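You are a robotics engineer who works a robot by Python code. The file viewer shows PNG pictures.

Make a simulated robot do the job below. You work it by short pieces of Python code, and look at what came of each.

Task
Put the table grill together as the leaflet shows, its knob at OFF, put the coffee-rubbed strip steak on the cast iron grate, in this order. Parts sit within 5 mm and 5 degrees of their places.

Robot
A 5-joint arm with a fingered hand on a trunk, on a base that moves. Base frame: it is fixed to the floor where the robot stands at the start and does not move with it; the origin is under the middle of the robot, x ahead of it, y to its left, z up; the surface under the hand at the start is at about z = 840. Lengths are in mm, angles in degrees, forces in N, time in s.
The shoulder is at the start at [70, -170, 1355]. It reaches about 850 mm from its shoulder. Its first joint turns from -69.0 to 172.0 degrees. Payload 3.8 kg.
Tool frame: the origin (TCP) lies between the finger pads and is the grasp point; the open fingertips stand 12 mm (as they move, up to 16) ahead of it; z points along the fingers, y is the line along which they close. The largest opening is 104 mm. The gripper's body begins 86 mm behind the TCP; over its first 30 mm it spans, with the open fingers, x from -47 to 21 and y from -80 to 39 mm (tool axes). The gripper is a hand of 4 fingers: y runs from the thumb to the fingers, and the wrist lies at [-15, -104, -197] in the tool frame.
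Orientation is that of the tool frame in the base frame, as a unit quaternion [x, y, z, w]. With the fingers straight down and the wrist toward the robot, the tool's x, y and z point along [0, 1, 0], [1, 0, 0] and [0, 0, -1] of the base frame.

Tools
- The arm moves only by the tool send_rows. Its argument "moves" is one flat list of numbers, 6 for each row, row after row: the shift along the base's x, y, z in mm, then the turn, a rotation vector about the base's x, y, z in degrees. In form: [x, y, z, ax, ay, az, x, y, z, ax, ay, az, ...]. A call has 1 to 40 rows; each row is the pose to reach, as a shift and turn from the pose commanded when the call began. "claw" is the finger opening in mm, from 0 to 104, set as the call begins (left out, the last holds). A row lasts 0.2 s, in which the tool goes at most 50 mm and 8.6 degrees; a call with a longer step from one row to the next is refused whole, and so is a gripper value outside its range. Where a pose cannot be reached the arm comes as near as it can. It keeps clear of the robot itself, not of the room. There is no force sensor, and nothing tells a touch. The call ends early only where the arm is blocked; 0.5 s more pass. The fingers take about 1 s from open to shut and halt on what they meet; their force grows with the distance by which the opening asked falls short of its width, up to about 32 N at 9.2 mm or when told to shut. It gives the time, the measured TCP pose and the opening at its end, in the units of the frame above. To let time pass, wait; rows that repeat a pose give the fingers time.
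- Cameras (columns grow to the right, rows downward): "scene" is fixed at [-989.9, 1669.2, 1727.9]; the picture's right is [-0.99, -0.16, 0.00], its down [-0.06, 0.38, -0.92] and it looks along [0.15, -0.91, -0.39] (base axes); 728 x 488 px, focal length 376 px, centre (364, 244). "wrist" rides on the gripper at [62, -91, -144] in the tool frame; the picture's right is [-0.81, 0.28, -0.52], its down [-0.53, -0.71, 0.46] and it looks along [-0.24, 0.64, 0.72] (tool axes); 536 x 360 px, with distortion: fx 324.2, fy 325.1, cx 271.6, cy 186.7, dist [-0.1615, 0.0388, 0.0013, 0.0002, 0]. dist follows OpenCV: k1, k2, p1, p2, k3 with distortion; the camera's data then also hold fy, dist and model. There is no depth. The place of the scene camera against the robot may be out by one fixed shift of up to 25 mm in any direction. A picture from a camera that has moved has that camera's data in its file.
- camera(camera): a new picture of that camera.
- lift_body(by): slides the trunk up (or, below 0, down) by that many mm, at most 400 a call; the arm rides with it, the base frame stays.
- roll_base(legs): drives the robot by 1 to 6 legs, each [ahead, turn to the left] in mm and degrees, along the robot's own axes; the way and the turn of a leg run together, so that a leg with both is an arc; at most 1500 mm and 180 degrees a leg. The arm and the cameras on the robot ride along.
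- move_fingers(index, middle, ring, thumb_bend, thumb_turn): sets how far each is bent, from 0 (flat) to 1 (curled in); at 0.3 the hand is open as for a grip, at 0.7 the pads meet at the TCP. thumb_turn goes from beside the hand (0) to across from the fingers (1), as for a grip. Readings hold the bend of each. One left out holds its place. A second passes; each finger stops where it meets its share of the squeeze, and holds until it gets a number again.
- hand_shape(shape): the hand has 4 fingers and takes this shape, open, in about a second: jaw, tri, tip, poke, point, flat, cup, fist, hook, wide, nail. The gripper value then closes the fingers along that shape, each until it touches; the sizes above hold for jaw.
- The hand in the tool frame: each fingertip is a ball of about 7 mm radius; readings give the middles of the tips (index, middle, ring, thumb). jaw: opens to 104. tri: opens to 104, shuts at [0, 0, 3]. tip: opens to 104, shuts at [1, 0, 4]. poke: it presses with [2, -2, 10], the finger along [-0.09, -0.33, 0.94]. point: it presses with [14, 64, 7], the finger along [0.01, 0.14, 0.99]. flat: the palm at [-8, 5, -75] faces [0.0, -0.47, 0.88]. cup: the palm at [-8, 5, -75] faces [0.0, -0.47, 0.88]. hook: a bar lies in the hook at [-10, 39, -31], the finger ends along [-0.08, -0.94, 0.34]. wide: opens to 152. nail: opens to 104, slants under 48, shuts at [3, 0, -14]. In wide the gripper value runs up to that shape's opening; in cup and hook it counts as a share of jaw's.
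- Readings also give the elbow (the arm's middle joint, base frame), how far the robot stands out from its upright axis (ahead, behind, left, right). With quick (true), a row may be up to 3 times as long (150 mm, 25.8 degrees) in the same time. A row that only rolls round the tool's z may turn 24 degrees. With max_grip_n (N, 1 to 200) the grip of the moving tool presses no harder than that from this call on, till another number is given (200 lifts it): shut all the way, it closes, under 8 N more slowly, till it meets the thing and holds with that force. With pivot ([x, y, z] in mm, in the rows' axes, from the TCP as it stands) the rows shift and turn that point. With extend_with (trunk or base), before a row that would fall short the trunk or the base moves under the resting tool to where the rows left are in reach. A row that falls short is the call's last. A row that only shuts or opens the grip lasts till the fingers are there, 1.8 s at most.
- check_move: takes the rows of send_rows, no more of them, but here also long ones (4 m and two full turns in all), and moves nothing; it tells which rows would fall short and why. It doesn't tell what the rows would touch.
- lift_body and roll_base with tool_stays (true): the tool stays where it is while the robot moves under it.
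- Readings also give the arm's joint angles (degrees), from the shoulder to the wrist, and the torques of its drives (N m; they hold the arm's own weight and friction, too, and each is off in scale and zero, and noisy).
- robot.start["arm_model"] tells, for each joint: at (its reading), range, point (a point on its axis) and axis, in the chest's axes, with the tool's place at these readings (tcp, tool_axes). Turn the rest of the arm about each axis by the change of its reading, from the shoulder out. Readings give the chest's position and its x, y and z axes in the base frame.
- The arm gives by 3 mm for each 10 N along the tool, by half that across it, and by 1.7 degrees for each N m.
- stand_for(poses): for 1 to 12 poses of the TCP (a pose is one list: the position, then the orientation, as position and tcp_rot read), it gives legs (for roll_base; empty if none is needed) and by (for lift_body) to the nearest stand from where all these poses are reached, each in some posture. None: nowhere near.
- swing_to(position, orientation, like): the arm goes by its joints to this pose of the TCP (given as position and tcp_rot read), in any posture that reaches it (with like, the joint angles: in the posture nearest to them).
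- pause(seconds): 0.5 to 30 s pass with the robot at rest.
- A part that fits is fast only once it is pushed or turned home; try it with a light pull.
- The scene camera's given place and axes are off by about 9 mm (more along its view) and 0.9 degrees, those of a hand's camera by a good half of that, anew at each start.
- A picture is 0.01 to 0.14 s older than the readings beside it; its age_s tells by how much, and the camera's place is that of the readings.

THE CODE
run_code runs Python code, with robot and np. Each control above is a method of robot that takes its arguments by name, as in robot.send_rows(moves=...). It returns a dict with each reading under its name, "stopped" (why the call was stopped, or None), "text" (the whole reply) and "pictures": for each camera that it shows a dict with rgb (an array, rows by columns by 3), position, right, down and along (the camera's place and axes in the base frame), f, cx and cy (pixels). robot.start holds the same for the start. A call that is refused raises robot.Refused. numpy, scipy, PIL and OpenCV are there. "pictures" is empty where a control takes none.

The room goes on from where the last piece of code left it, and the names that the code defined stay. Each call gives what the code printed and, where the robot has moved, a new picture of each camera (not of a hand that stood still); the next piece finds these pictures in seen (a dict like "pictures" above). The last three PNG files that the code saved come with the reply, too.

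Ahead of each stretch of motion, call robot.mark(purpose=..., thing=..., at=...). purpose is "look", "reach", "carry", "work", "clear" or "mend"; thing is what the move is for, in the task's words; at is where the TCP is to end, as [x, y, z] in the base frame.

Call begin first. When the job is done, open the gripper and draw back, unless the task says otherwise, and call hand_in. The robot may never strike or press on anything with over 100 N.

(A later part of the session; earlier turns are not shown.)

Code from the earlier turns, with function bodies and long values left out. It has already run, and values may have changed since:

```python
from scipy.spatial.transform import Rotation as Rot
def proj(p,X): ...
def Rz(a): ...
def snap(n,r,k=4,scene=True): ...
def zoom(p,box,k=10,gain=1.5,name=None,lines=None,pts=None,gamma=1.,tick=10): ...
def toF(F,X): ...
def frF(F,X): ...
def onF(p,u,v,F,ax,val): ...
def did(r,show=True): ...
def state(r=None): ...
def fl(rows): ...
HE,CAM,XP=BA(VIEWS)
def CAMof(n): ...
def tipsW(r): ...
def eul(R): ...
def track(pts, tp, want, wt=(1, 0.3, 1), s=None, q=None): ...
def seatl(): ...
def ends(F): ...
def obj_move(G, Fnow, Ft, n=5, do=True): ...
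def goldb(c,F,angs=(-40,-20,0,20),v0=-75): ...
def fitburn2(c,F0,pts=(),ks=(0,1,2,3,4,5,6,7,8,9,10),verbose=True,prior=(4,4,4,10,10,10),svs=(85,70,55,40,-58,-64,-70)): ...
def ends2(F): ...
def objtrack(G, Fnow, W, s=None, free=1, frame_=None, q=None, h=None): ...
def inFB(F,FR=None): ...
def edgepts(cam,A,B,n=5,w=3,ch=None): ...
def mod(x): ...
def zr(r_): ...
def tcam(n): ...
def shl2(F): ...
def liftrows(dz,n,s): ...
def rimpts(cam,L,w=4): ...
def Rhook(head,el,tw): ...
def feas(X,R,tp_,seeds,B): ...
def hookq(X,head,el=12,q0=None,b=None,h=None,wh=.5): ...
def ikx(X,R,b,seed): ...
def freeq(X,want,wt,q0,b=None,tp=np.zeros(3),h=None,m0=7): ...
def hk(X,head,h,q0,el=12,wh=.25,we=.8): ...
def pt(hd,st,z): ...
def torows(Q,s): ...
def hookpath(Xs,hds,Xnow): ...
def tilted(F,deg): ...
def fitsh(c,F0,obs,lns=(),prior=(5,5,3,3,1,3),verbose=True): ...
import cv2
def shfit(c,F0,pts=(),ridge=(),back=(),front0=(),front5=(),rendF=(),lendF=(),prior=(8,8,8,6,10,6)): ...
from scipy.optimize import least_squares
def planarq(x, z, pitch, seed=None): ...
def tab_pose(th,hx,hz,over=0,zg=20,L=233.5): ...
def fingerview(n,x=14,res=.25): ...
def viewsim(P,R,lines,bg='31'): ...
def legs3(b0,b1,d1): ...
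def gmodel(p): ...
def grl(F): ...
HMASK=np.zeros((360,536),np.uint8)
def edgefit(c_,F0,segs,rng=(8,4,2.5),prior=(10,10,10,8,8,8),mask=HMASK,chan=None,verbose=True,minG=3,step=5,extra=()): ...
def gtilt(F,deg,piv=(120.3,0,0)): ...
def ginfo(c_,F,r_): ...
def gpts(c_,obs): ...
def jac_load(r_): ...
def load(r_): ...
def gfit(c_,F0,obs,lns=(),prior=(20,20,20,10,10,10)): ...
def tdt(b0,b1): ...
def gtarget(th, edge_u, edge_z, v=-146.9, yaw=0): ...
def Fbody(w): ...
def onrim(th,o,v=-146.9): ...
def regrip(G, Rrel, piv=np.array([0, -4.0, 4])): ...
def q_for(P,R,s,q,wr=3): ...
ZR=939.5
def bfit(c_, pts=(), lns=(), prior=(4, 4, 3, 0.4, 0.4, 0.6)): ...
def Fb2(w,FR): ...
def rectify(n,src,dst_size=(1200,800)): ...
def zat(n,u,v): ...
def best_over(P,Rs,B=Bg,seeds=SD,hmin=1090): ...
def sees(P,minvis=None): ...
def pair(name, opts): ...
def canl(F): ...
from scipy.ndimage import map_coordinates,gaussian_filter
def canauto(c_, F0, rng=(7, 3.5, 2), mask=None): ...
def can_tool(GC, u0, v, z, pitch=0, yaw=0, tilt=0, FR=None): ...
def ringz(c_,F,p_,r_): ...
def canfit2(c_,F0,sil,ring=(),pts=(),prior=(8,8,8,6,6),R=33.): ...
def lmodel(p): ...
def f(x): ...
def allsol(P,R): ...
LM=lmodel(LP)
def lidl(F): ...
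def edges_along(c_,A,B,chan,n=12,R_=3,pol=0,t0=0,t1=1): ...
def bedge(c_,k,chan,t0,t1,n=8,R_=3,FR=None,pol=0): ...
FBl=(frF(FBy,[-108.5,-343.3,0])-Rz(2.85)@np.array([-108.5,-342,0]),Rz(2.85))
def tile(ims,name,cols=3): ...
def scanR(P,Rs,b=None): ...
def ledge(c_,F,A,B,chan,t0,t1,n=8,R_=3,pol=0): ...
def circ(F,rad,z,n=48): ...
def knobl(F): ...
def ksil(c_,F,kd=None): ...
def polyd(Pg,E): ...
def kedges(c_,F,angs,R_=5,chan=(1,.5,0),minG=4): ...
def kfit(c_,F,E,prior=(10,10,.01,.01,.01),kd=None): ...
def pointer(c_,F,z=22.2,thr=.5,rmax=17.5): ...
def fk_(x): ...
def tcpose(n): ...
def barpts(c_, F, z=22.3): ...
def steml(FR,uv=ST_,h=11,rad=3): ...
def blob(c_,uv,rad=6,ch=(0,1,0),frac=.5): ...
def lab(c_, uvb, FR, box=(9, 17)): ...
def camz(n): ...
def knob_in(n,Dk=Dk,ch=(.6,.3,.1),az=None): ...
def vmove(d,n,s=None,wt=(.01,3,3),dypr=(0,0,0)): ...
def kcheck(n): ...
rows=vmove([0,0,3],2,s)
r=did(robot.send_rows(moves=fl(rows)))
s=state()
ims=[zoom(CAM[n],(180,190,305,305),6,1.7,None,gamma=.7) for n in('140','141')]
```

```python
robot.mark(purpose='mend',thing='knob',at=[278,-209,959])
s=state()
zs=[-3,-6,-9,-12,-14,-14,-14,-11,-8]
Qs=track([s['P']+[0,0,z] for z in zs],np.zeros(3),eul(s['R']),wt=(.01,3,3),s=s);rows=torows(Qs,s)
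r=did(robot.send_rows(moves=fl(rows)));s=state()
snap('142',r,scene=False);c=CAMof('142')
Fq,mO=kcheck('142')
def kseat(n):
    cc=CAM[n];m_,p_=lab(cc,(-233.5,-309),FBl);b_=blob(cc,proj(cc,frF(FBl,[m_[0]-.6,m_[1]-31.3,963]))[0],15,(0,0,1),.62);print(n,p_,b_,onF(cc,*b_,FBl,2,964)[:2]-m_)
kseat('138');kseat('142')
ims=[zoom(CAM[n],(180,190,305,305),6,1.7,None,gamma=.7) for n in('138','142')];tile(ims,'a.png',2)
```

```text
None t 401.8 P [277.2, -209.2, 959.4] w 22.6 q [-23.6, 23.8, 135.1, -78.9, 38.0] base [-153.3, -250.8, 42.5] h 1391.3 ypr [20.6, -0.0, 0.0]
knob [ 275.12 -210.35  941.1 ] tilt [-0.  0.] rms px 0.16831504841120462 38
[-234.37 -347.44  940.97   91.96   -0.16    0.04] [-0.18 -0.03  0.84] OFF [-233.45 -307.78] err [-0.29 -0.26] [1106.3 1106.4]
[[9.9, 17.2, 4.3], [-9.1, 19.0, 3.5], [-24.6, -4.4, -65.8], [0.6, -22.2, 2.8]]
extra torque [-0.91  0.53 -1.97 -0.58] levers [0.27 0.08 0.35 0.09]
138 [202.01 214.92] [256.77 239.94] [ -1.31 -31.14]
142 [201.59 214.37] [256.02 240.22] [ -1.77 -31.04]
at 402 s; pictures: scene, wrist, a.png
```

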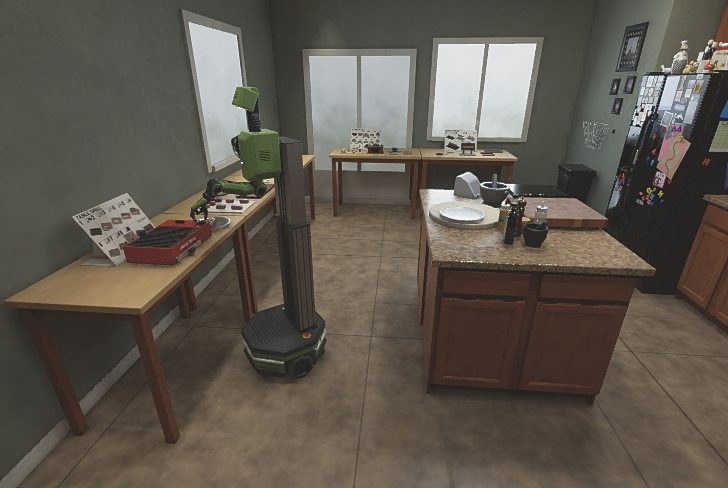

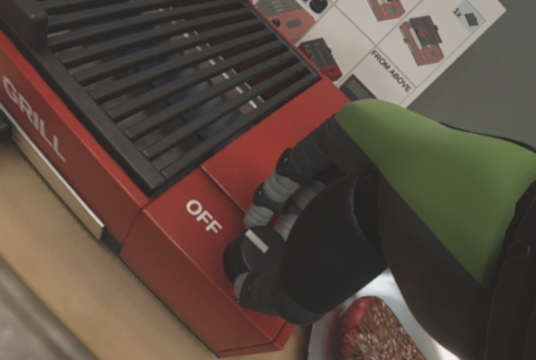

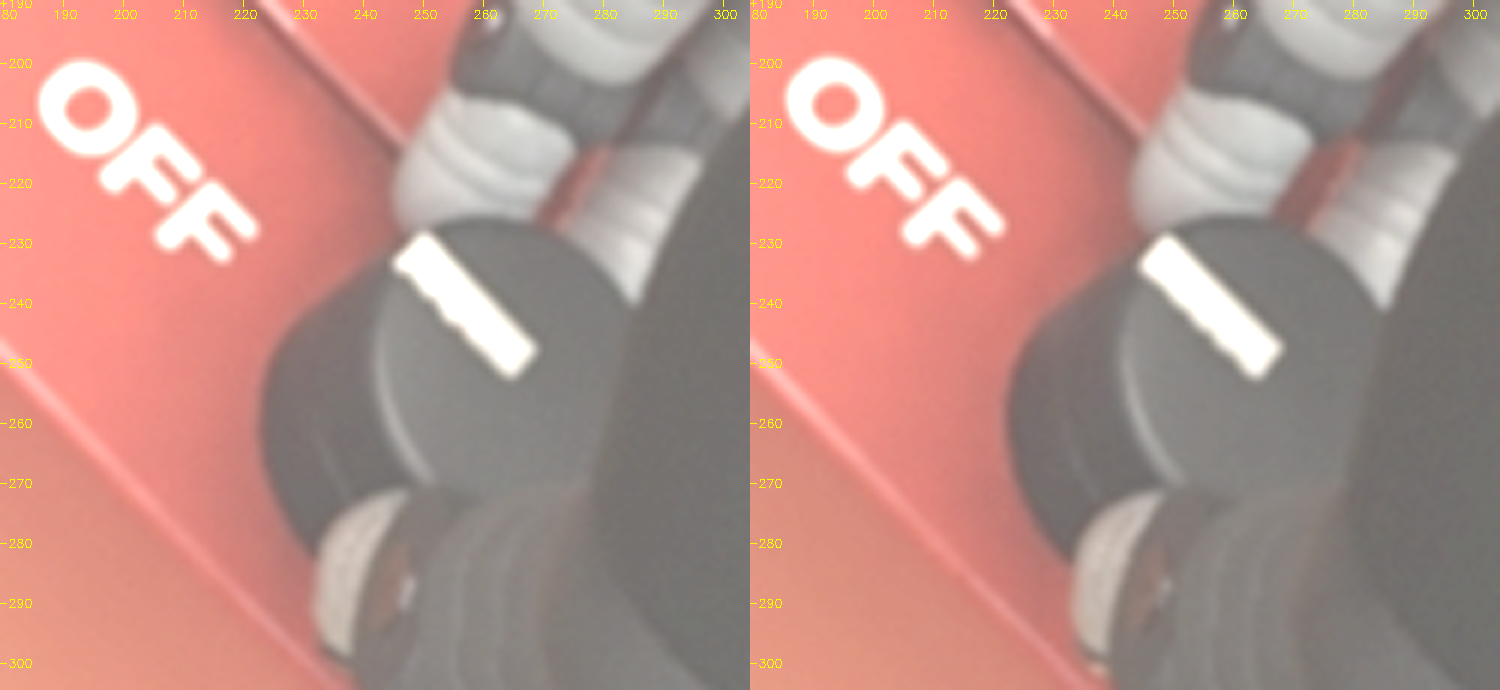

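```python
def movecam(c_,x,piv):
    Rm=Rot.from_rotvec(np.radians(x[3:])).as_matrix();o=dict(c_);o['position']=piv+Rm@(c_['position']-piv)+x[:3]
    for k in('right','down','along'): o[k]=Rm@c_[k]
    return o
ref=CAM['142'];U,V=np.meshgrid(np.arange(-258,-10,1.),np.arange(-335,-170,1.));X=frF(FBl,np.c_[U.ravel(),V.ravel(),np.full(U.size,ZR)])
p=proj(ref,X);ok=(p[:,0]>15)&(p[:,0]<520)&(p[:,1]>15)&(p[:,1]<345)&((V.ravel()>-283)|((U.ravel()<-218)&(V.ravel()>-324)))&~((V.ravel()>-190)&((U.ravel()<-200)|(U.ravel()>-30)));X=X[ok];Vv=V.ravel()[ok]
def gimg(c_,sg): g=c_['rgb'].astype(float).mean(2);return gaussian_filter(g,sg)-gaussian_filter(g,5)
piv=frF(FBl,[-234,-320,ZR]);REG={}
for n in('136','137','138','139','140','141','142'):
    x=np.zeros(6)
    for sg in(2,1,.7):
        g0=map_coordinates(gimg(ref,sg),proj(ref,X)[:,::-1].T,order=1);g=gimg(CAM[n],sg)
        x=least_squares(lambda x:map_coordinates(g,proj(movecam(CAM[n],x,piv),X)[:,::-1].T,order=1,mode='nearest')-g0,x+1e-3,loss='soft_l1',f_scale=4,diff_step=None,x_scale=[1,1,1,.3,.3,.3]).x
    REG[n]=movecam(CAM[n],x,piv);print(n,x,toF(FBl,REG[n]['position']))
def barfit(c_,z=963.):
    k=.05;gu=np.arange(-242,-226,k);gv=np.arange(-352,-327,k);U,V=np.meshgrid(gu,gv);im=map_coordinates(c_['rgb'][:,:,2].astype(float),proj(c_,frF(FBl,np.c_[U.ravel(),V.ravel(),np.full(U.size,z)]))[:,::-1].T,order=3).reshape(U.shape)
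    hi=np.percentile(im,93);lo=np.percentile(im,30);M=im>(hi+lo)/2;vs=gv[M.any(1)];v0,v1=vs.min(),vs.max();out=[]
    for v in np.linspace(v0+2.5,v1-2.5,12):
        row=M[np.argmin(abs(gv-v))];out.append((v,gu[row].max(),gu[row].min()))
    out=np.array(out);a=np.polyfit(out[:,0],out[:,1],1);b=np.polyfit(out[:,0],out[:,2],1);vm=(v0+v1)/2
    return np.round([v0,v1,np.polyval(a,vm),np.polyval(b,vm),90-np.degrees(np.arctan(a[0])),90-np.degrees(np.arctan(b[0]))],2)
for n in('138','139','140','142'): print(n,barfit(REG[n]))
for n,zz in(('137',966),('141',969.5),('136',978.3)): print(n,zz,barfit(REG[n],zz))
print(lab(ref,(-233.5,-309),FBl))
```

```text
136 [-0.34  0.82 -0.8   0.02 -0.05  0.13] [-333.61 -314.39 1121.46]
137 [ 0.56  1.46 -1.04  0.2   0.41  0.31] [-332.77 -317.53 1109.71]
138 [ 0.26  1.2  -1.25 -0.06 -0.06  0.06] [-335.7  -317.61 1105.79]
139 [ 0.43  1.22  0.63 -0.07 -0.17 -0.03] [-336.87 -317.31 1104.47]
140 [ 1.12  0.57 -1.97  0.14  0.14  0.17] [-333.67 -317.19 1107.37]
141 [ 1.19 -0.07 -1.95  0.77  0.93  0.57] [-330.12 -319.25 1113.4 ]
142 [ 0.  0. -0.  0. -0.  0.] [-335.63 -317.7  1106.12]
138 [-346.5  -327.2  -230.38 -234.92   66.74   64.67]
139 [-346.55 -327.05 -230.54 -235.12   66.98   65.55]
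140 [-346.35 -327.05 -231.08 -234.88   72.22   64.59]
142 [-346.65 -327.05 -230.68 -235.32   66.72   66.22]
137 966 [-346.55 -327.6  -230.27 -234.62   66.86   65.13]
141 969.5 [-347.2  -327.45 -230.3  -234.5    67.79   64.92]
136 978.3 [-346.6  -327.75 -230.55 -234.5    73.09   65.  ]
(array([-233.45, -307.77]), array([201.59, 214.37]))
at 402 s; pictures: none, as the robot has not moved
```

```python
from scipy.ndimage import label as cclabel
def barfit(c_,z=963.,show=False):
    k=.05;gu=np.arange(-242,-226,k);gv=np.arange(-352,-327,k);U,V=np.meshgrid(gu,gv);im=map_coordinates(c_['rgb'][:,:,2].astype(float),proj(c_,frF(FBl,np.c_[U.ravel(),V.ravel(),np.full(U.size,z)]))[:,::-1].T,order=3).reshape(U.shape)
    cen=(np.abs(U+234.3)<1)&(np.abs(V+340)<4);hi=np.median(im[cen]);lo=np.percentile(im,30);M=im>(hi+lo)/2;L,_=cclabel(M);M=L==np.bincount(L[cen&M]).argmax()
    col=M[:,np.abs(gu+234.3)<.8].mean(1)>.5;v0,v1=gv[col].min(),gv[col].max();out=[]
    for v in np.linspace(v0+2,v0+12,16):
        row=M[np.argmin(abs(gv-v))];out.append((v,gu[row].max(),gu[row].min()))
    out=np.array(out);a=np.polyfit(out[:,0],out[:,1],1);b=np.polyfit(out[:,0],out[:,2],1);vm=v0+7
    if show: return np.repeat(np.clip(im*1.2,0,255).astype(np.uint8)[::-1,:,None],3,2)
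    return np.round([v0,v1,np.polyval(a,vm),np.polyval(b,vm),90-np.degrees(np.arctan(a[0])),90-np.degrees(np.arctan(b[0]))],2)
for n in('138','139','140','142'): print(n,barfit(REG[n]))
for n,zz in(('137',966),('141',969.5),('136',978.3)): print(n,zz,barfit(REG[n],zz))
tile([barfit(REG[n],show=True) for n in('138','139','140','142')],'a.png',4)
```

```text
138 [-346.45 -331.7  -231.87 -236.38   88.64   91.13]
139 [-346.5  -331.7  -232.05 -236.51   89.45   90.13]
140 [-346.3  -331.6  -232.08 -236.37   90.22   92.49]
142 [-346.6  -331.8  -232.23 -236.73   90.99   92.66]
137 966 [-346.55 -331.9  -231.7  -236.03   88.58   91.  ]
141 969.5 [-347.05 -332.55 -231.74 -235.99   88.74   89.13]
136 978.3 [-346.55 -331.8  -231.44 -235.9    89.53   90.84]
at 402 s; pictures: a.png
```

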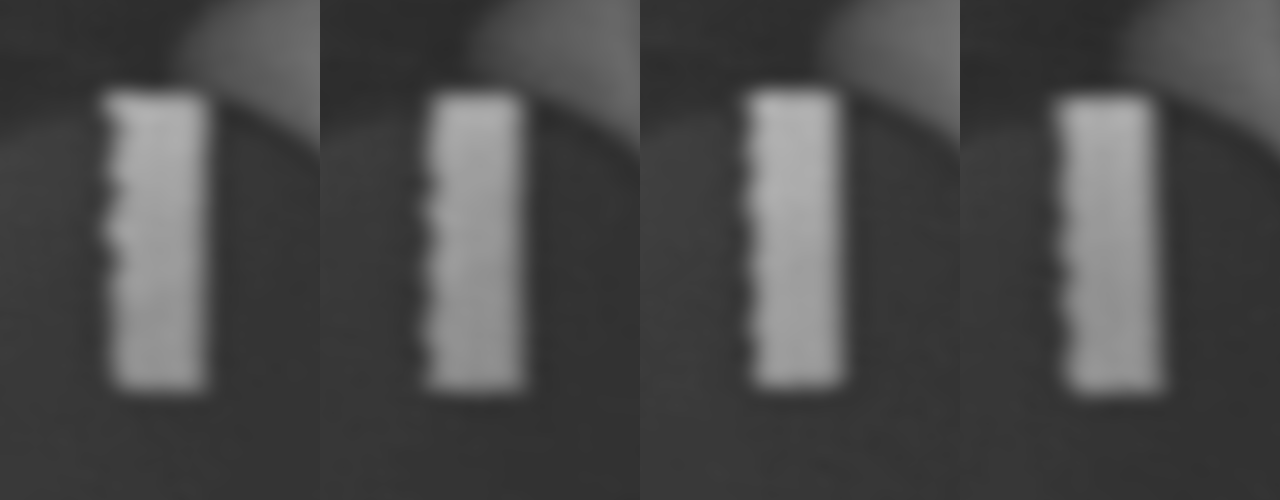

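```python
robot.mark(purpose='work',thing='knob',at=[277,-209,956])
s=state();rows=vmove([0,0,-12],4,s)
r=did(robot.send_rows(moves=fl(rows)));s=state()
snap('143',r,scene=False);c=CAMof('143');print(r['fingertips'],tipsW(r));load(r)
def register(n):
    x=np.zeros(6)
    for sg in(2,1,.7):
        g0=map_coordinates(gimg(ref,sg),proj(ref,X)[:,::-1].T,order=1);g=gimg(CAM[n],sg)
        x=least_squares(lambda x:map_coordinates(g,proj(movecam(CAM[n],x,piv),X)[:,::-1].T,order=1,mode='nearest')-g0,x+1e-3,loss='soft_l1',f_scale=4,x_scale=[1,1,1,.3,.3,.3]).x
    REG[n]=movecam(CAM[n],x,piv);print(n,x,toF(FBl,REG[n]['position']));return REG[n]
XR=X.copy();register('143');print(barfit(REG['143']));kseat('143')
ims=[zoom(CAM[n],(180,190,305,315),6,1.7,None,gamma=.7) for n in('142','143')];tile(ims,'a.png',2)
```

```text
[  0.    -0.   -12.     0.     0.     1.07] [-24.32  23.3  133.04 -75.79  36.88]
None t 402.9 P [276.9, -208.8, 959.2] w 24.5 q [-23.9, 23.6, 134.4, -76.9, 37.2] base [-153.3, -250.8, 42.5] h 1391.3 ypr [21.5, 0.8, 0.3]
[[8.8, 15.4, 4.0], [-9.6, 17.2, 1.8], [-24.6, -4.4, -65.8], [-1.2, -22.1, 2.4]] [[ 288.04 -194.93  955.45]
 [ 296.44 -211.41  957.59]
 [ 281.09 -233.91 1024.82]
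 [ 256.81 -218.    956.49]]
extra torque [-7.81 -3.24 -9.32 -2.15] levers [0.28 0.08 0.35 0.09]
143 [ 0.14  0.79 -0.97 -0.36 -0.5  -0.2 ] [-339.51 -318.18 1102.98]
[-346.55 -331.65 -232.45 -237.06   91.65   95.37]
143 [204.51 213.79] [258.86 239.64] [ -1.91 -31.27]
at 403 s; pictures: scene, wrist, a.png
```

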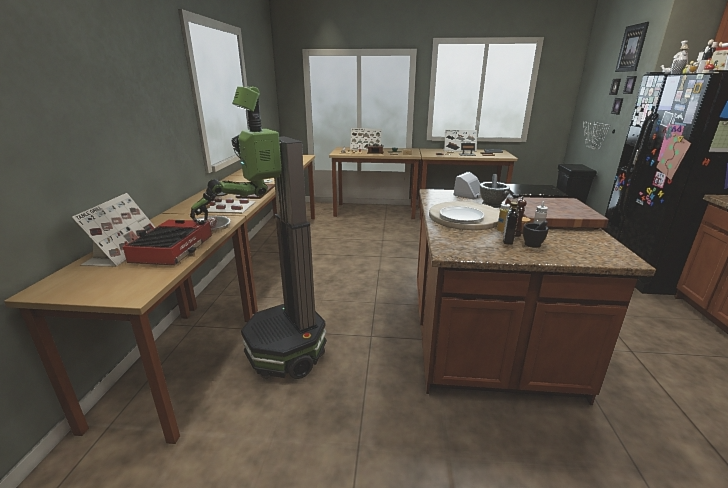

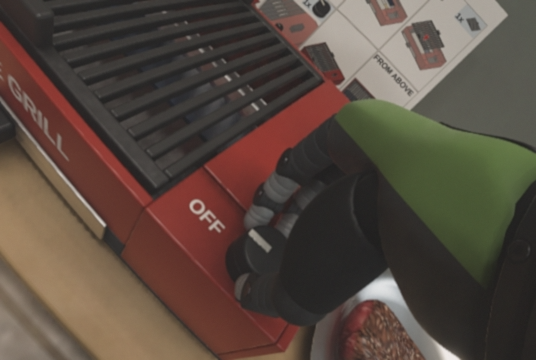

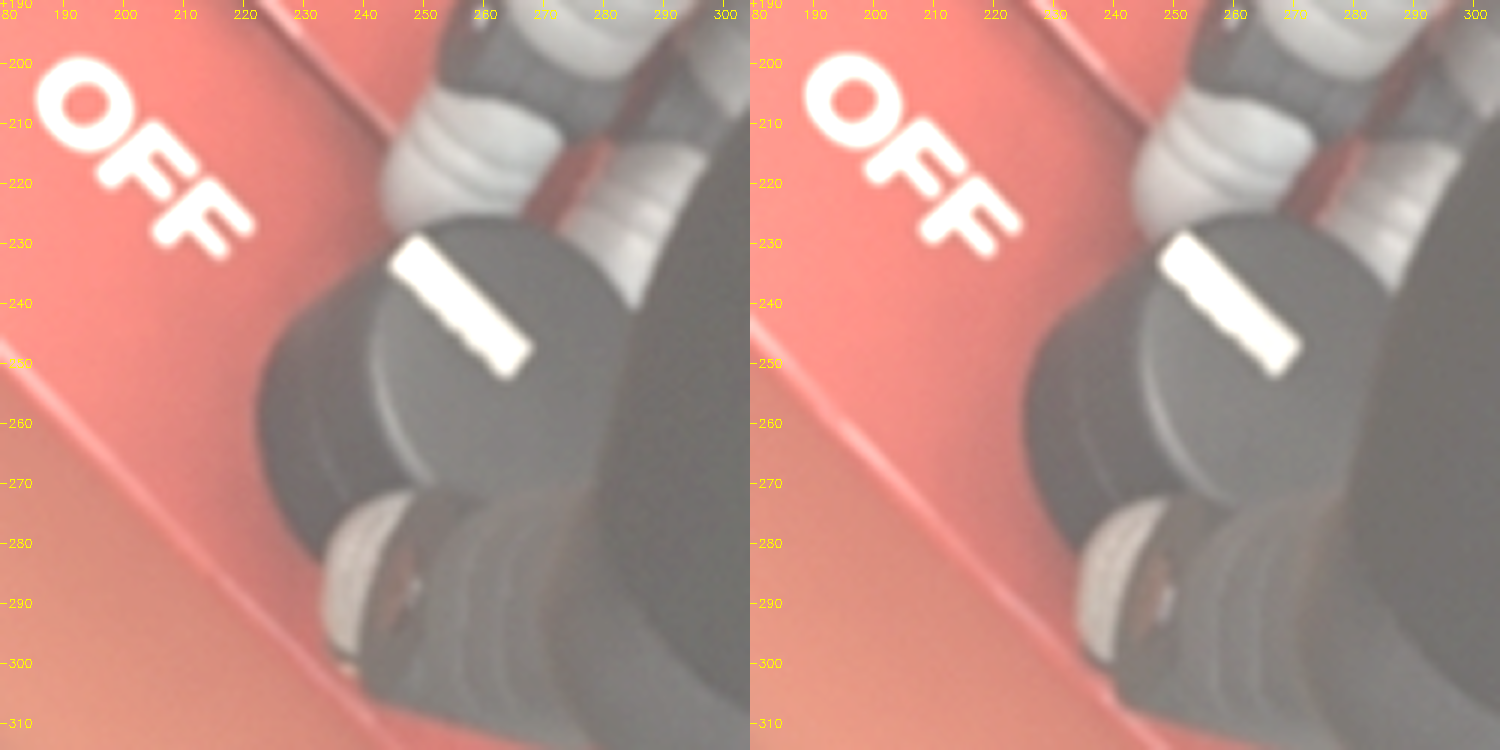

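```python
s=state();rows=vmove([0,0,12],4,s)
r=did(robot.send_rows(moves=fl(rows)));s=state()
snap('144',r,scene=False);c=CAMof('144');print(r['fingertips'],tipsW(r));load(r)
X=XR;register('144');print(barfit(REG['144']));kseat('144')
for k_,t0,t1 in (('Fi',.45,.95),('Di',.03,.14)): bedge(REG['144'],k_,(1,0,0),t0,t1,6,R_=4,FR=FBl)
tile([barfit(REG[n],show=True) for n in('142','143','144')],'a.png',4)
```

```text
[-0.    0.   12.   -0.   -0.   -1.08] [-23.09  24.06 136.43 -80.07  38.26]
None t 403.9 P [276.7, -207.6, 961.0] w 23.9 q [-23.5, 23.7, 135.2, -79.1, 37.9] base [-153.3, -250.8, 42.5] h 1391.0 ypr [20.5, 0.0, 0.2]
[[11.2, 15.7, 3.7], [-8.9, 18.5, 2.2], [-24.6, -4.4, -65.8], [-1.2, -22.1, 2.4]] [[ 287.48 -191.6   957.34]
 [ 297.14 -209.44  958.78]
 [ 281.24 -232.36 1026.73]
 [ 256.42 -216.46  958.59]]
extra torque [-1.    0.86 -1.63 -0.4 ] levers [0.27 0.08 0.35 0.09]
144 [ 0.51 -0.24 -1.08  0.02  0.08  0.03] [-335.25 -317.19 1106.34]
[-346.35 -331.55 -232.35 -236.89   92.49   94.39]
144 [202.13 215.17] [256.2  240.99] [ -1.86 -31.06]
Fi [[-252.0, -157.3], [-251.9, -185.9], [-251.8, -214.4], [-251.8, -243.0], [-251.7, -271.7]]
at 404 s; pictures: scene, wrist, a.png
```

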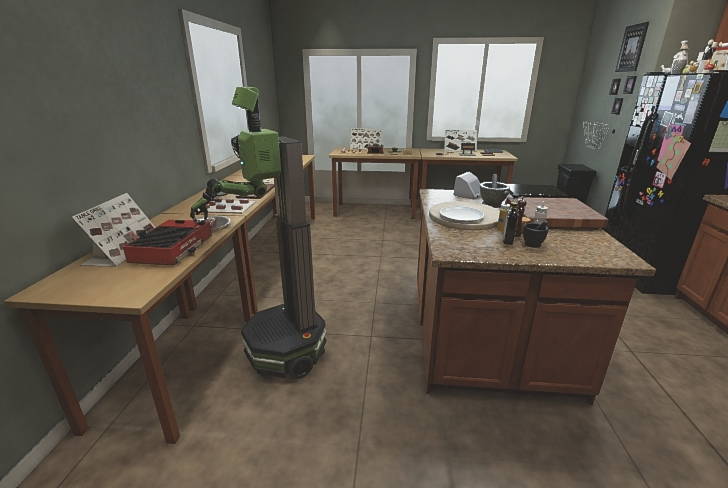

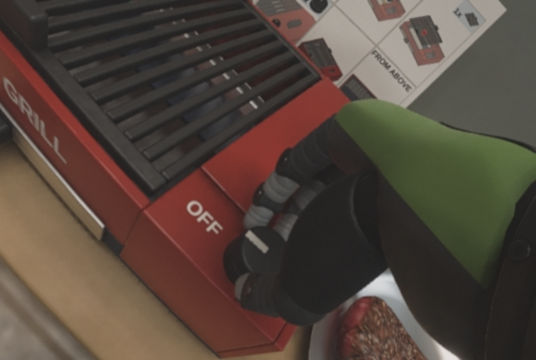

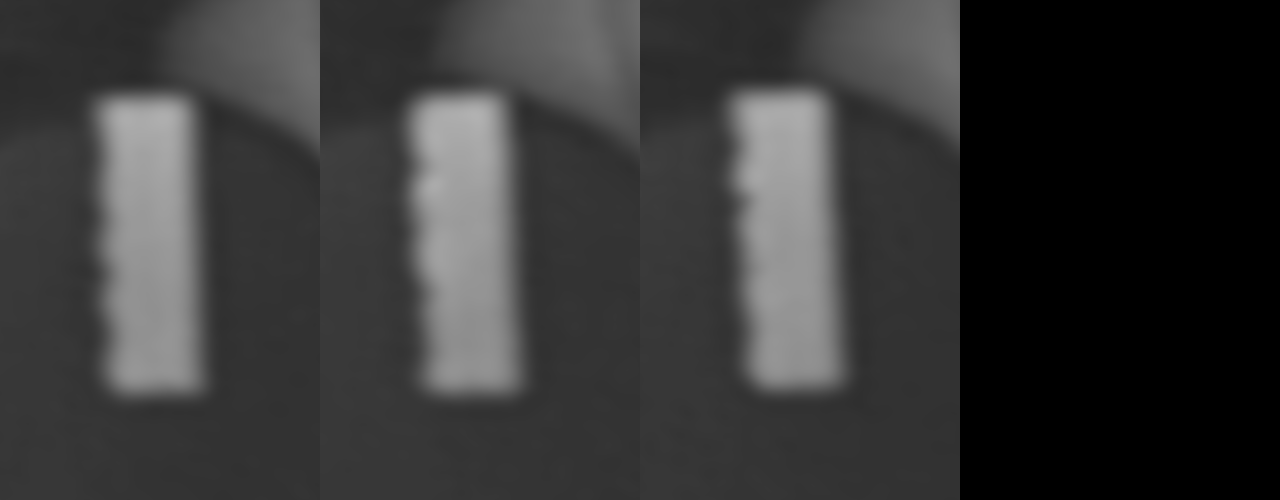

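```python
s=state();tp=np.array([-.7,-2.3,4.]);X0=s['P']+s['R']@tp;e0=eul(s['R'])
Qs=np.array([track([X0],tp,e0+[d,0,0],wt=(10,1,1),s=s)[0] for d in(-1,-2.2,-3)]);rows=torows(Qs,s);print(rows,Qs[-1])
r=did(robot.send_rows(moves=fl(rows)));s=state()
snap('145',r,scene=False);c=CAMof('145');print(r['fingertips']);load(r)
register('145');print(barfit(REG['145']));kseat('145')
tile([barfit(REG[n],show=True) for n in('142','144','145')],'a.png',4)
```

```text
[[ 0.06 -0.05 -0.01  0.22  0.43 -1.  ]
 [ 0.12 -0.11 -0.02  0.48  0.95 -2.2 ]
 [ 0.16 -0.15 -0.03  0.66  1.29 -3.01]] [-22.76  23.48 135.08 -81.02  40.59]
None t 404.8 P [276.9, -207.6, 961.2] w 23.0 q [-22.9, 23.6, 135.0, -80.6, 40.7] base [-153.3, -250.8, 42.5] h 1391.3 ypr [17.6, -0.8, 1.3]
[[11.2, 15.7, 3.7], [-8.9, 18.5, 2.2], [-24.6, -4.4, -65.8], [-0.7, -22.3, 3.3]]
extra torque [-2.26  1.18 -1.59 -1.15] levers [0.27 0.08 0.34 0.09]
145 [ 1.02  0.37 -1.73  0.36  0.54  0.46] [-328.74 -315.96 1108.84]
[-346.25 -331.6  -232.25 -236.64   91.99   93.06]
145 [200.37 217.9 ] [255.67 241.98] [ -1.73 -31.01]
at 405 s; pictures: scene, wrist, a.png
```

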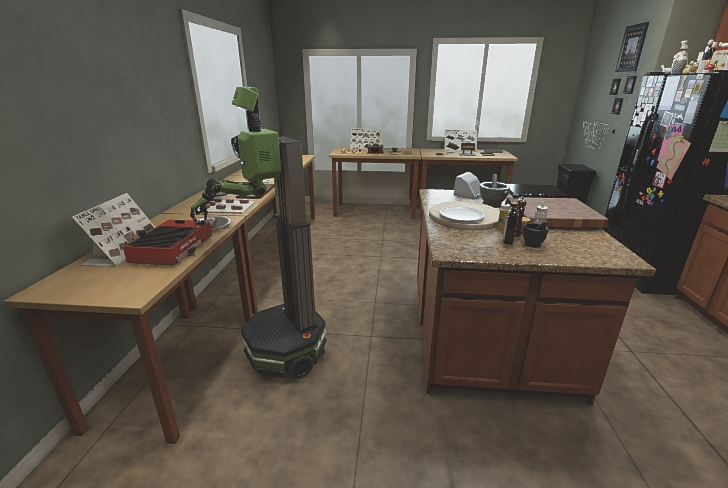

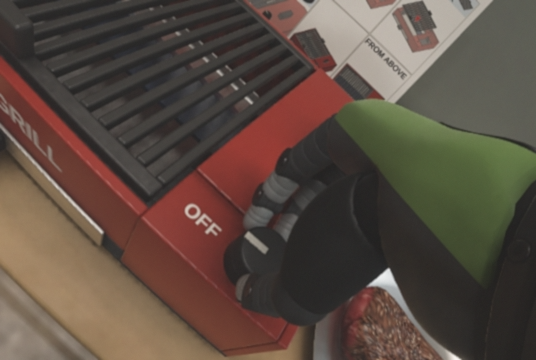

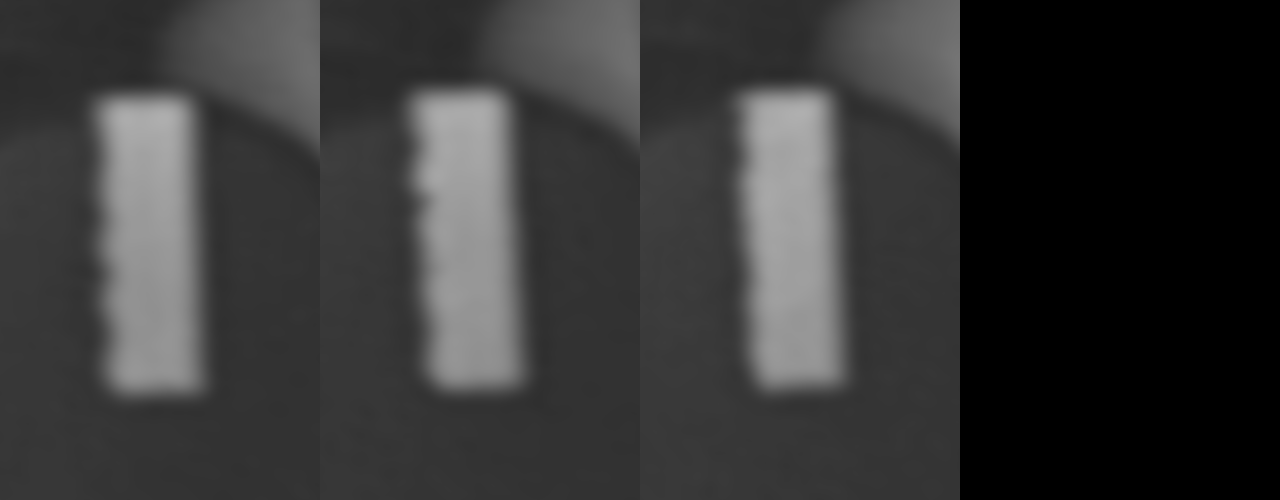

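```python
robot.mark(purpose='clear',thing='knob',at=[277,-208,995])
r=did(robot.send_rows(moves=[0,0,0,0,0,0],claw=54,max_grip_n=200))
r=did(robot.lift_body(by=35));s=state()
snap('146',r,scene=False);c=CAMof('146')
register('146');print(barfit(REG['146']));kseat('146')
Fk=(frF(FBl,[-234.1,-347.1,940.7]),FBl[1]@Rz(90))
zoom(REG['146'],(150,200,300,340),8,1.5,'a.png',gamma=.8,lines=[circ(Fk,16.8,0),circ(Fk,15.9,20.5),frF(Fk,[[0,0,22.3],[40,0,22.3]])])
tile([barfit(REG[n],show=True) for n in('145','146')],'b.png',4)
```

```text
None t 406.3 P [278.0, -210.7, 957.3] w 54.0 q [-22.9, 23.5, 134.7, -80.7, 40.8] base [-153.3, -250.8, 42.5] h 1391.7 ypr [17.4, -1.2, 1.1]
None t 407.3 P [278.6, -210.1, 991.8] w 54.0 q [-22.8, 23.5, 135.0, -81.2, 40.8] base [-153.3, -250.8, 42.5] h 1423.7 ypr [17.3, -1.4, 1.1]
146 [ 0.27  0.31 -1.14 -0.13 -0.15  0.11] [-329.62 -314.25 1140.44]
[-346.3  -331.5  -232.16 -236.61   92.3    92.01]
146 [182.97 233.7 ] [230.16 256.5 ] [ -1.46 -31.14]
at 407 s; pictures: scene, wrist, a.png, b.png
```

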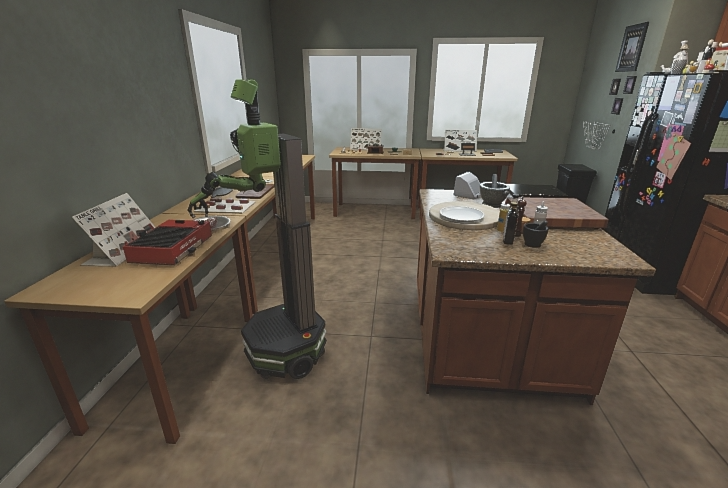

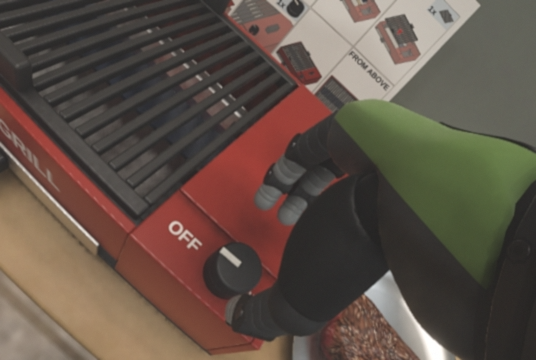

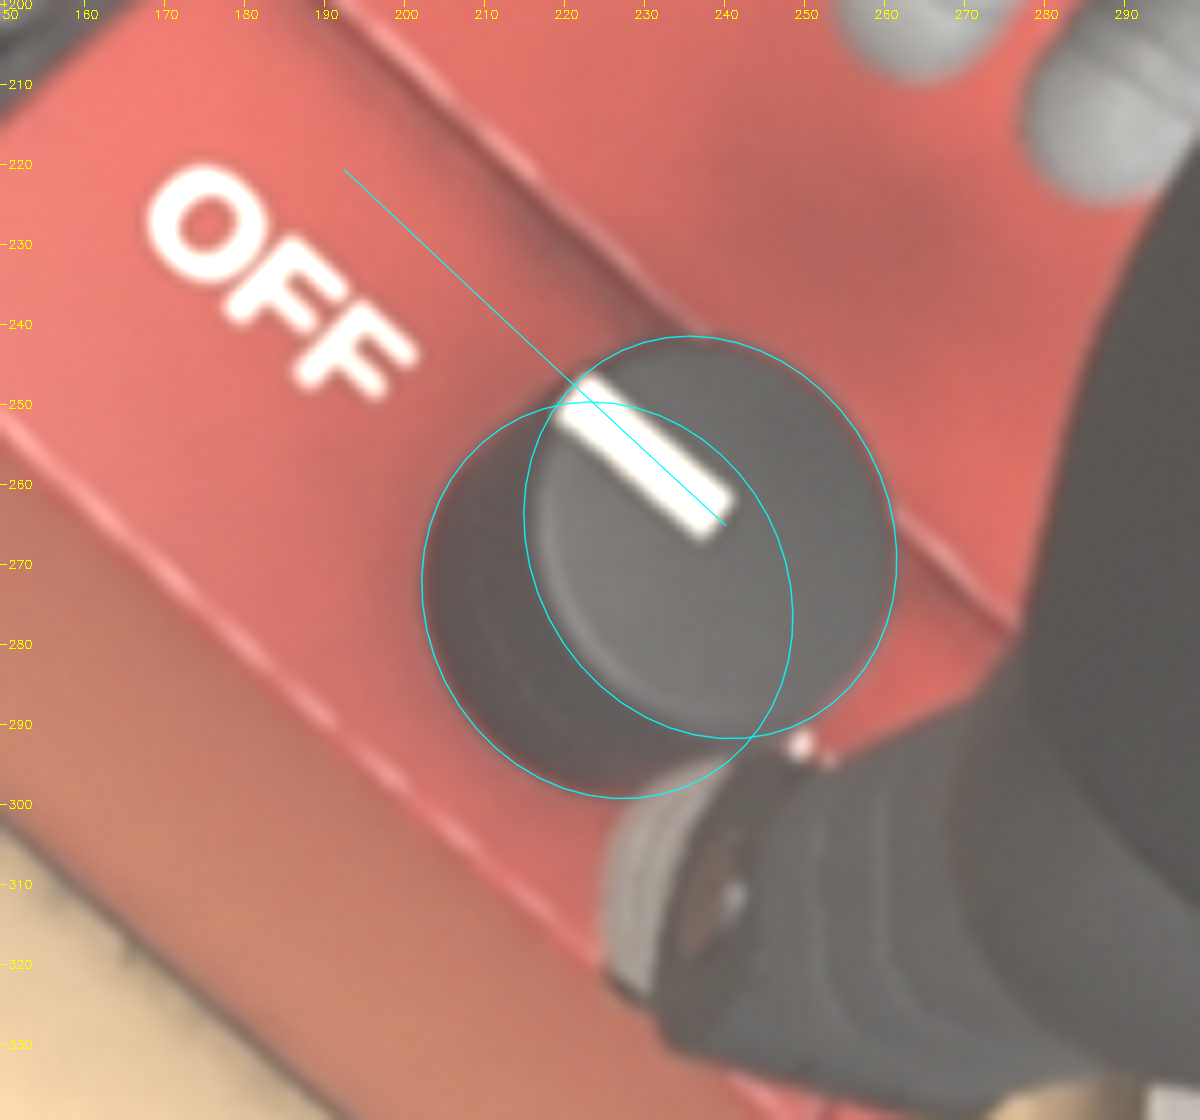

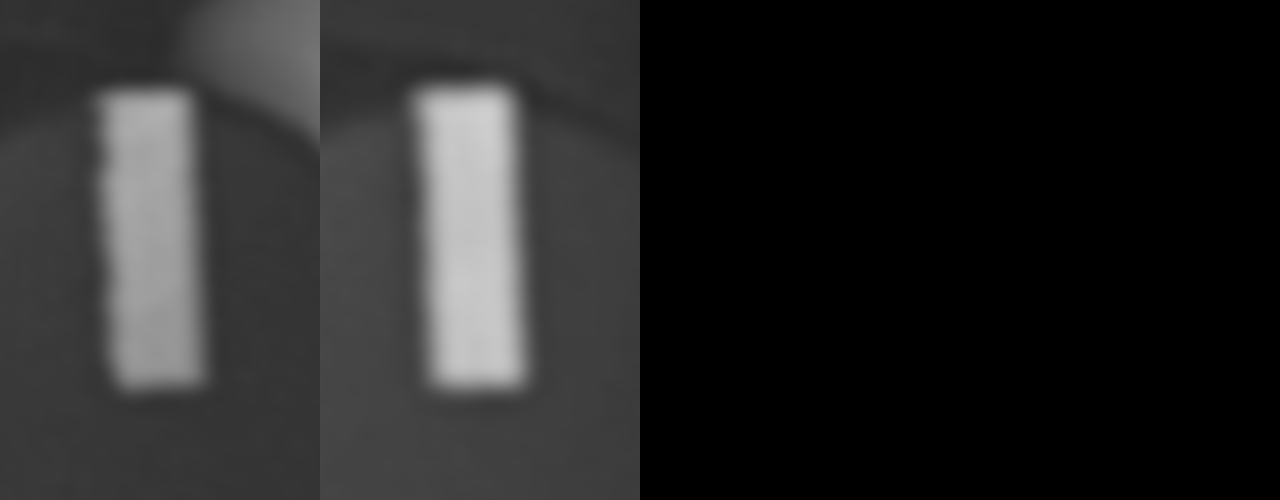

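```python
cr=REG['146'];FBq=(frF(FBl,[0.35,1.5,0]),FBl[1])
for k_,t0,t1 in (('Fi',.45,.95),('Di',.03,.14),('Bi',.3,.7),('Fo',.74,.97)): bedge(cr,k_,(1,0,0) if k_[1]=='i' else (0,1,0),t0,t1,5,R_=4,FR=FBq)
F_=(frF(FBq,[-107.5,-340,942.7]),FBq[1]@Rz(90))
for lab_,A,B,ch,t0,t1,pol in (('left',LM['BL'],LM['BR'],(1,0,0),.03,.97,0),('front',LM['FL'],LM['BL'],(0,1,0),.6,.97,1),('front',LM['FL'],LM['BL'],(0,1,0),.6,.97,-1),('back',LM['BR'],LM['FR'],(0,1,0),.02,.25,0)):
    E=ledge(cr,F_,A,B,ch,t0,t1,8,4,pol);print(lab_,pol,np.array([onF(cr,u,v,FBq,2,942.7)[:2] for u,v in E]).round(1).tolist())
zoom(cr,(140,160,230,250),12,1.4,'a.png',gamma=.8)
zoom(cr,(255,55,345,145),12,1.4,'b.png',gamma=.8)
Xs=np.array([370,-432,870.]);hits=[]
for n,cc in CAM.items():
    d=Xs-cc['position'];ca=d@cc['along']/np.linalg.norm(d)
    if ca<.7: continue
    uv=proj(cc,Xs)[0]
    if 5<uv[0]<531 and 5<uv[1]<355 and not HMASK[int(uv[1]),int(uv[0])]: hits.append((n,uv.round().astype(int).tolist(),int(np.linalg.norm(d))))
print(hits)
```

```text
Fi [[-252.6, -164.7], [-252.4, -200.3], [-252.3, -236.0], [-252.2, -271.7]]
Di [[-244.6, -285.2], [-237.9, -285.3], [-231.2, -285.1], [-224.5, -285.1], [-217.7, -285.0]]
Bi [[-14.5, -161.3], [-7.3, -198.8], [-5.9, -238.5], [-7.9, -278.6]]
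Fo [[-259.2, -294.5], [-259.1, -317.4], [-259.1, -340.3], [-259.0, -363.3], [-258.7, -386.2]]
left 0 [[-204.7, -285.2], [-176.9, -285.2], [-149.0, -284.9], [-121.2, -284.8], [-93.4, -284.7], [-65.6, -284.5], [-37.7, -284.3], [-10.0, -284.6]]
front 1 [[-210.0, -329.2], [-210.1, -323.5], [-210.0, -317.7], [-210.1, -312.0], [-210.1, -306.3], [-210.1, -300.6], [-210.3, -294.8], [-210.2, -289.1]]
front -1 [[-212.1, -329.1], [-212.3, -323.4], [-212.2, -317.7], [-212.3, -312.0], [-212.3, -306.3], [-212.4, -300.6], [-212.4, -294.9], [-212.4, -289.2]]
back 0 [[-5.9, -288.2], [-5.1, -291.7], [-5.0, -295.2], [-5.1, -298.8], [-5.3, -302.3], [-6.8, -305.9], [-5.8, -309.4], [-6.1, -313.0]]
[('101', [386, 341], 708)]
at 407 s; pictures: a.png, b.png
```

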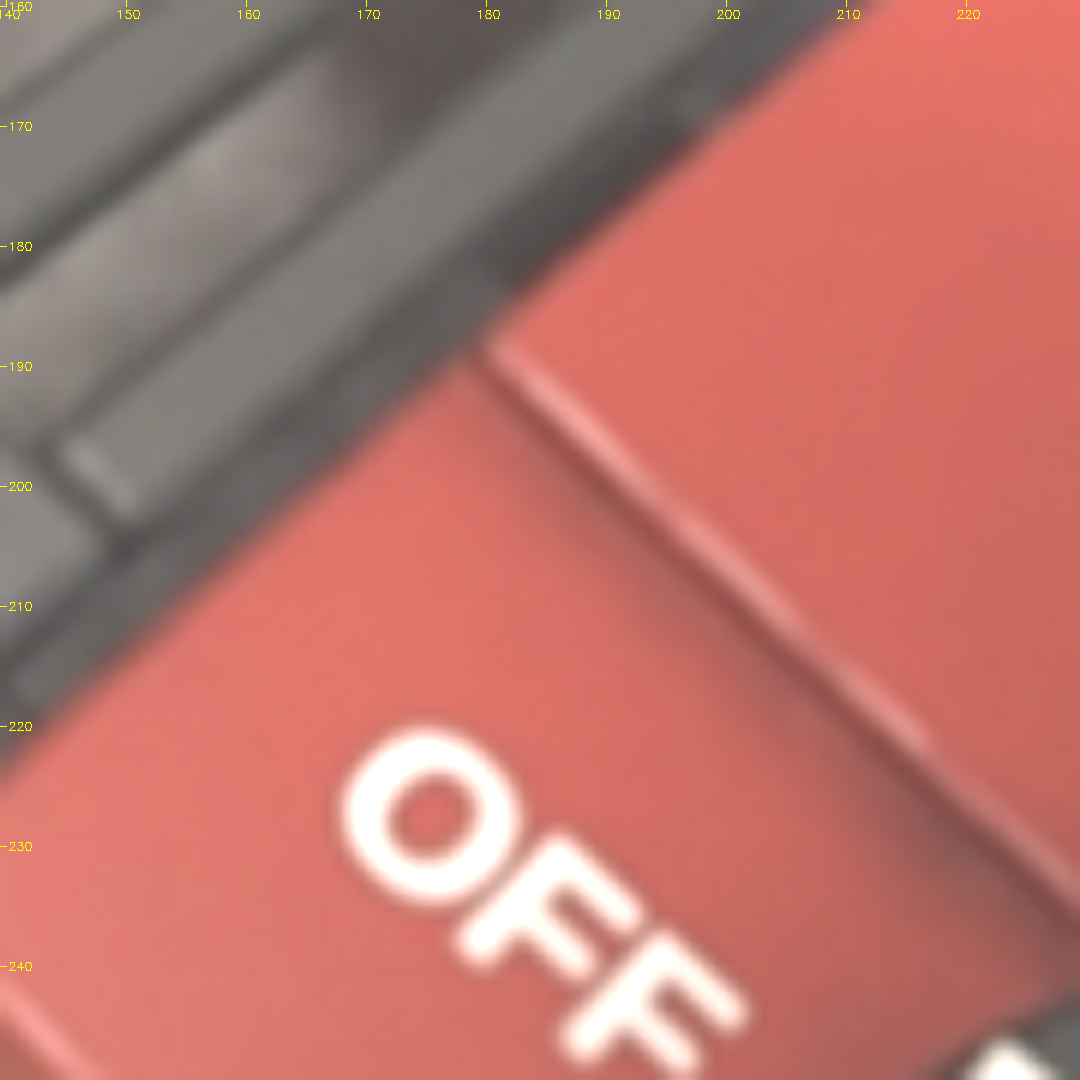

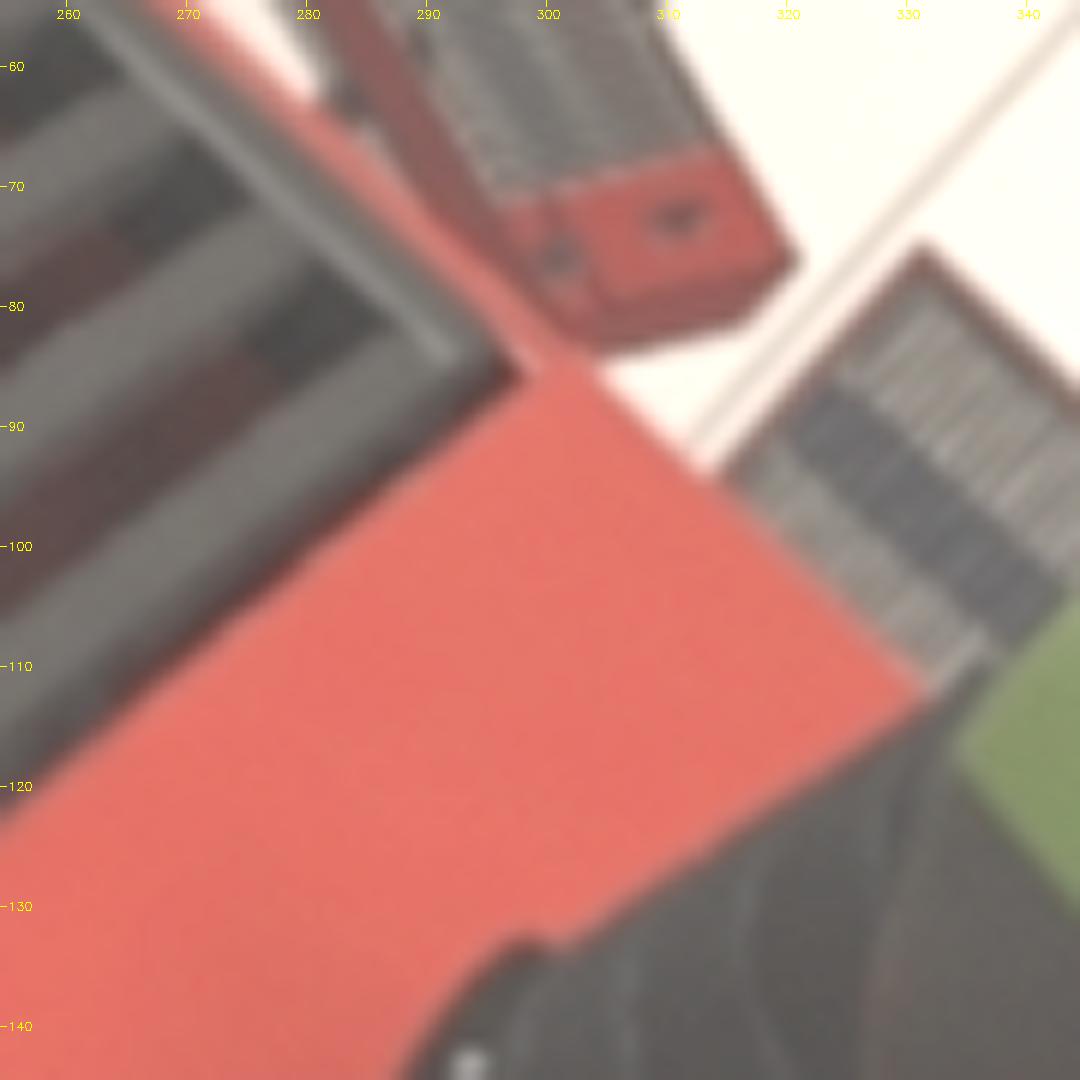

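```python
def ortho(c_,z,x0=230,x1=530,y0=-590,y1=-280,k=2):
    xs=np.arange(x1,x0,-1/k);ys=np.arange(y1,y0,-1/k);Yg,Xg=np.meshgrid(ys,xs);P_=np.c_[Xg.ravel(),Yg.ravel(),np.full(Xg.size,z)];d=P_-c_['position'];ca=d@c_['along']/np.linalg.norm(d,axis=1)
    uv=proj(c_,P_).astype(np.float32);uv[ca<.62]=-10;im=cv2.remap(c_['rgb'],uv[:,0].reshape(Xg.shape),uv[:,1].reshape(Xg.shape),cv2.INTER_CUBIC);im=np.clip(im*1.3,0,255).astype(np.uint8).copy()
    for x in range(-(-x0//50)*50,x1,50): yy=int((x1-x)*k);cv2.line(im,(0,yy),(im.shape[1],yy),(0,160,160),1);cv2.putText(im,str(x),(2,yy-2),0,.4,(255,255,0))
    for y in range(-(-y0//50)*50,y1,50): xx=int((y1-y)*k);cv2.line(im,(xx,0),(xx,im.shape[0]),(0,160,160),1);cv2.putText(im,str(y),(xx+2,12),0,.4,(255,255,0))
    return im
cand=[]
pts_=np.array([[x,y,870.] for x in(340,370,400) for y in(-520,-480,-432,-390,-350)])
for n,cc in CAM.items():
    d=pts_-cc['position'];ca=d@cc['along']/np.linalg.norm(d,axis=1);uv=proj(cc,pts_);ok=(ca>.66)&(uv[:,0]>2)&(uv[:,0]<533)&(uv[:,1]>2)&(uv[:,1]<357)
    k=sum(1 for i in np.where(ok)[0] if not HMASK[int(uv[i,1]),int(uv[i,0])])
    if k>=2: cand.append((n,k))
print(cand)
sel=[n for n,k in sorted(cand,key=lambda a:-a[1])[:3]]+['131','134','135']
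ims=[]
for n in sel:
    a=ortho(CAM[n],872);cv2.putText(a,n,(300,590),0,.8,(255,255,0),2);ims.append(a)
tile(ims,'a.png',3)
```

```text
[('29', 5), ('101', 13), ('102', 7), ('108', 4), ('131', 3), ('134', 5), ('135', 5), ('136', 6), ('137', 6), ('138', 6), ('139', 6), ('140', 6), ('141', 6), ('142', 6), ('143', 5), ('144', 6), ('145', 6), ('146', 5)]
at 407 s; pictures: a.png
```

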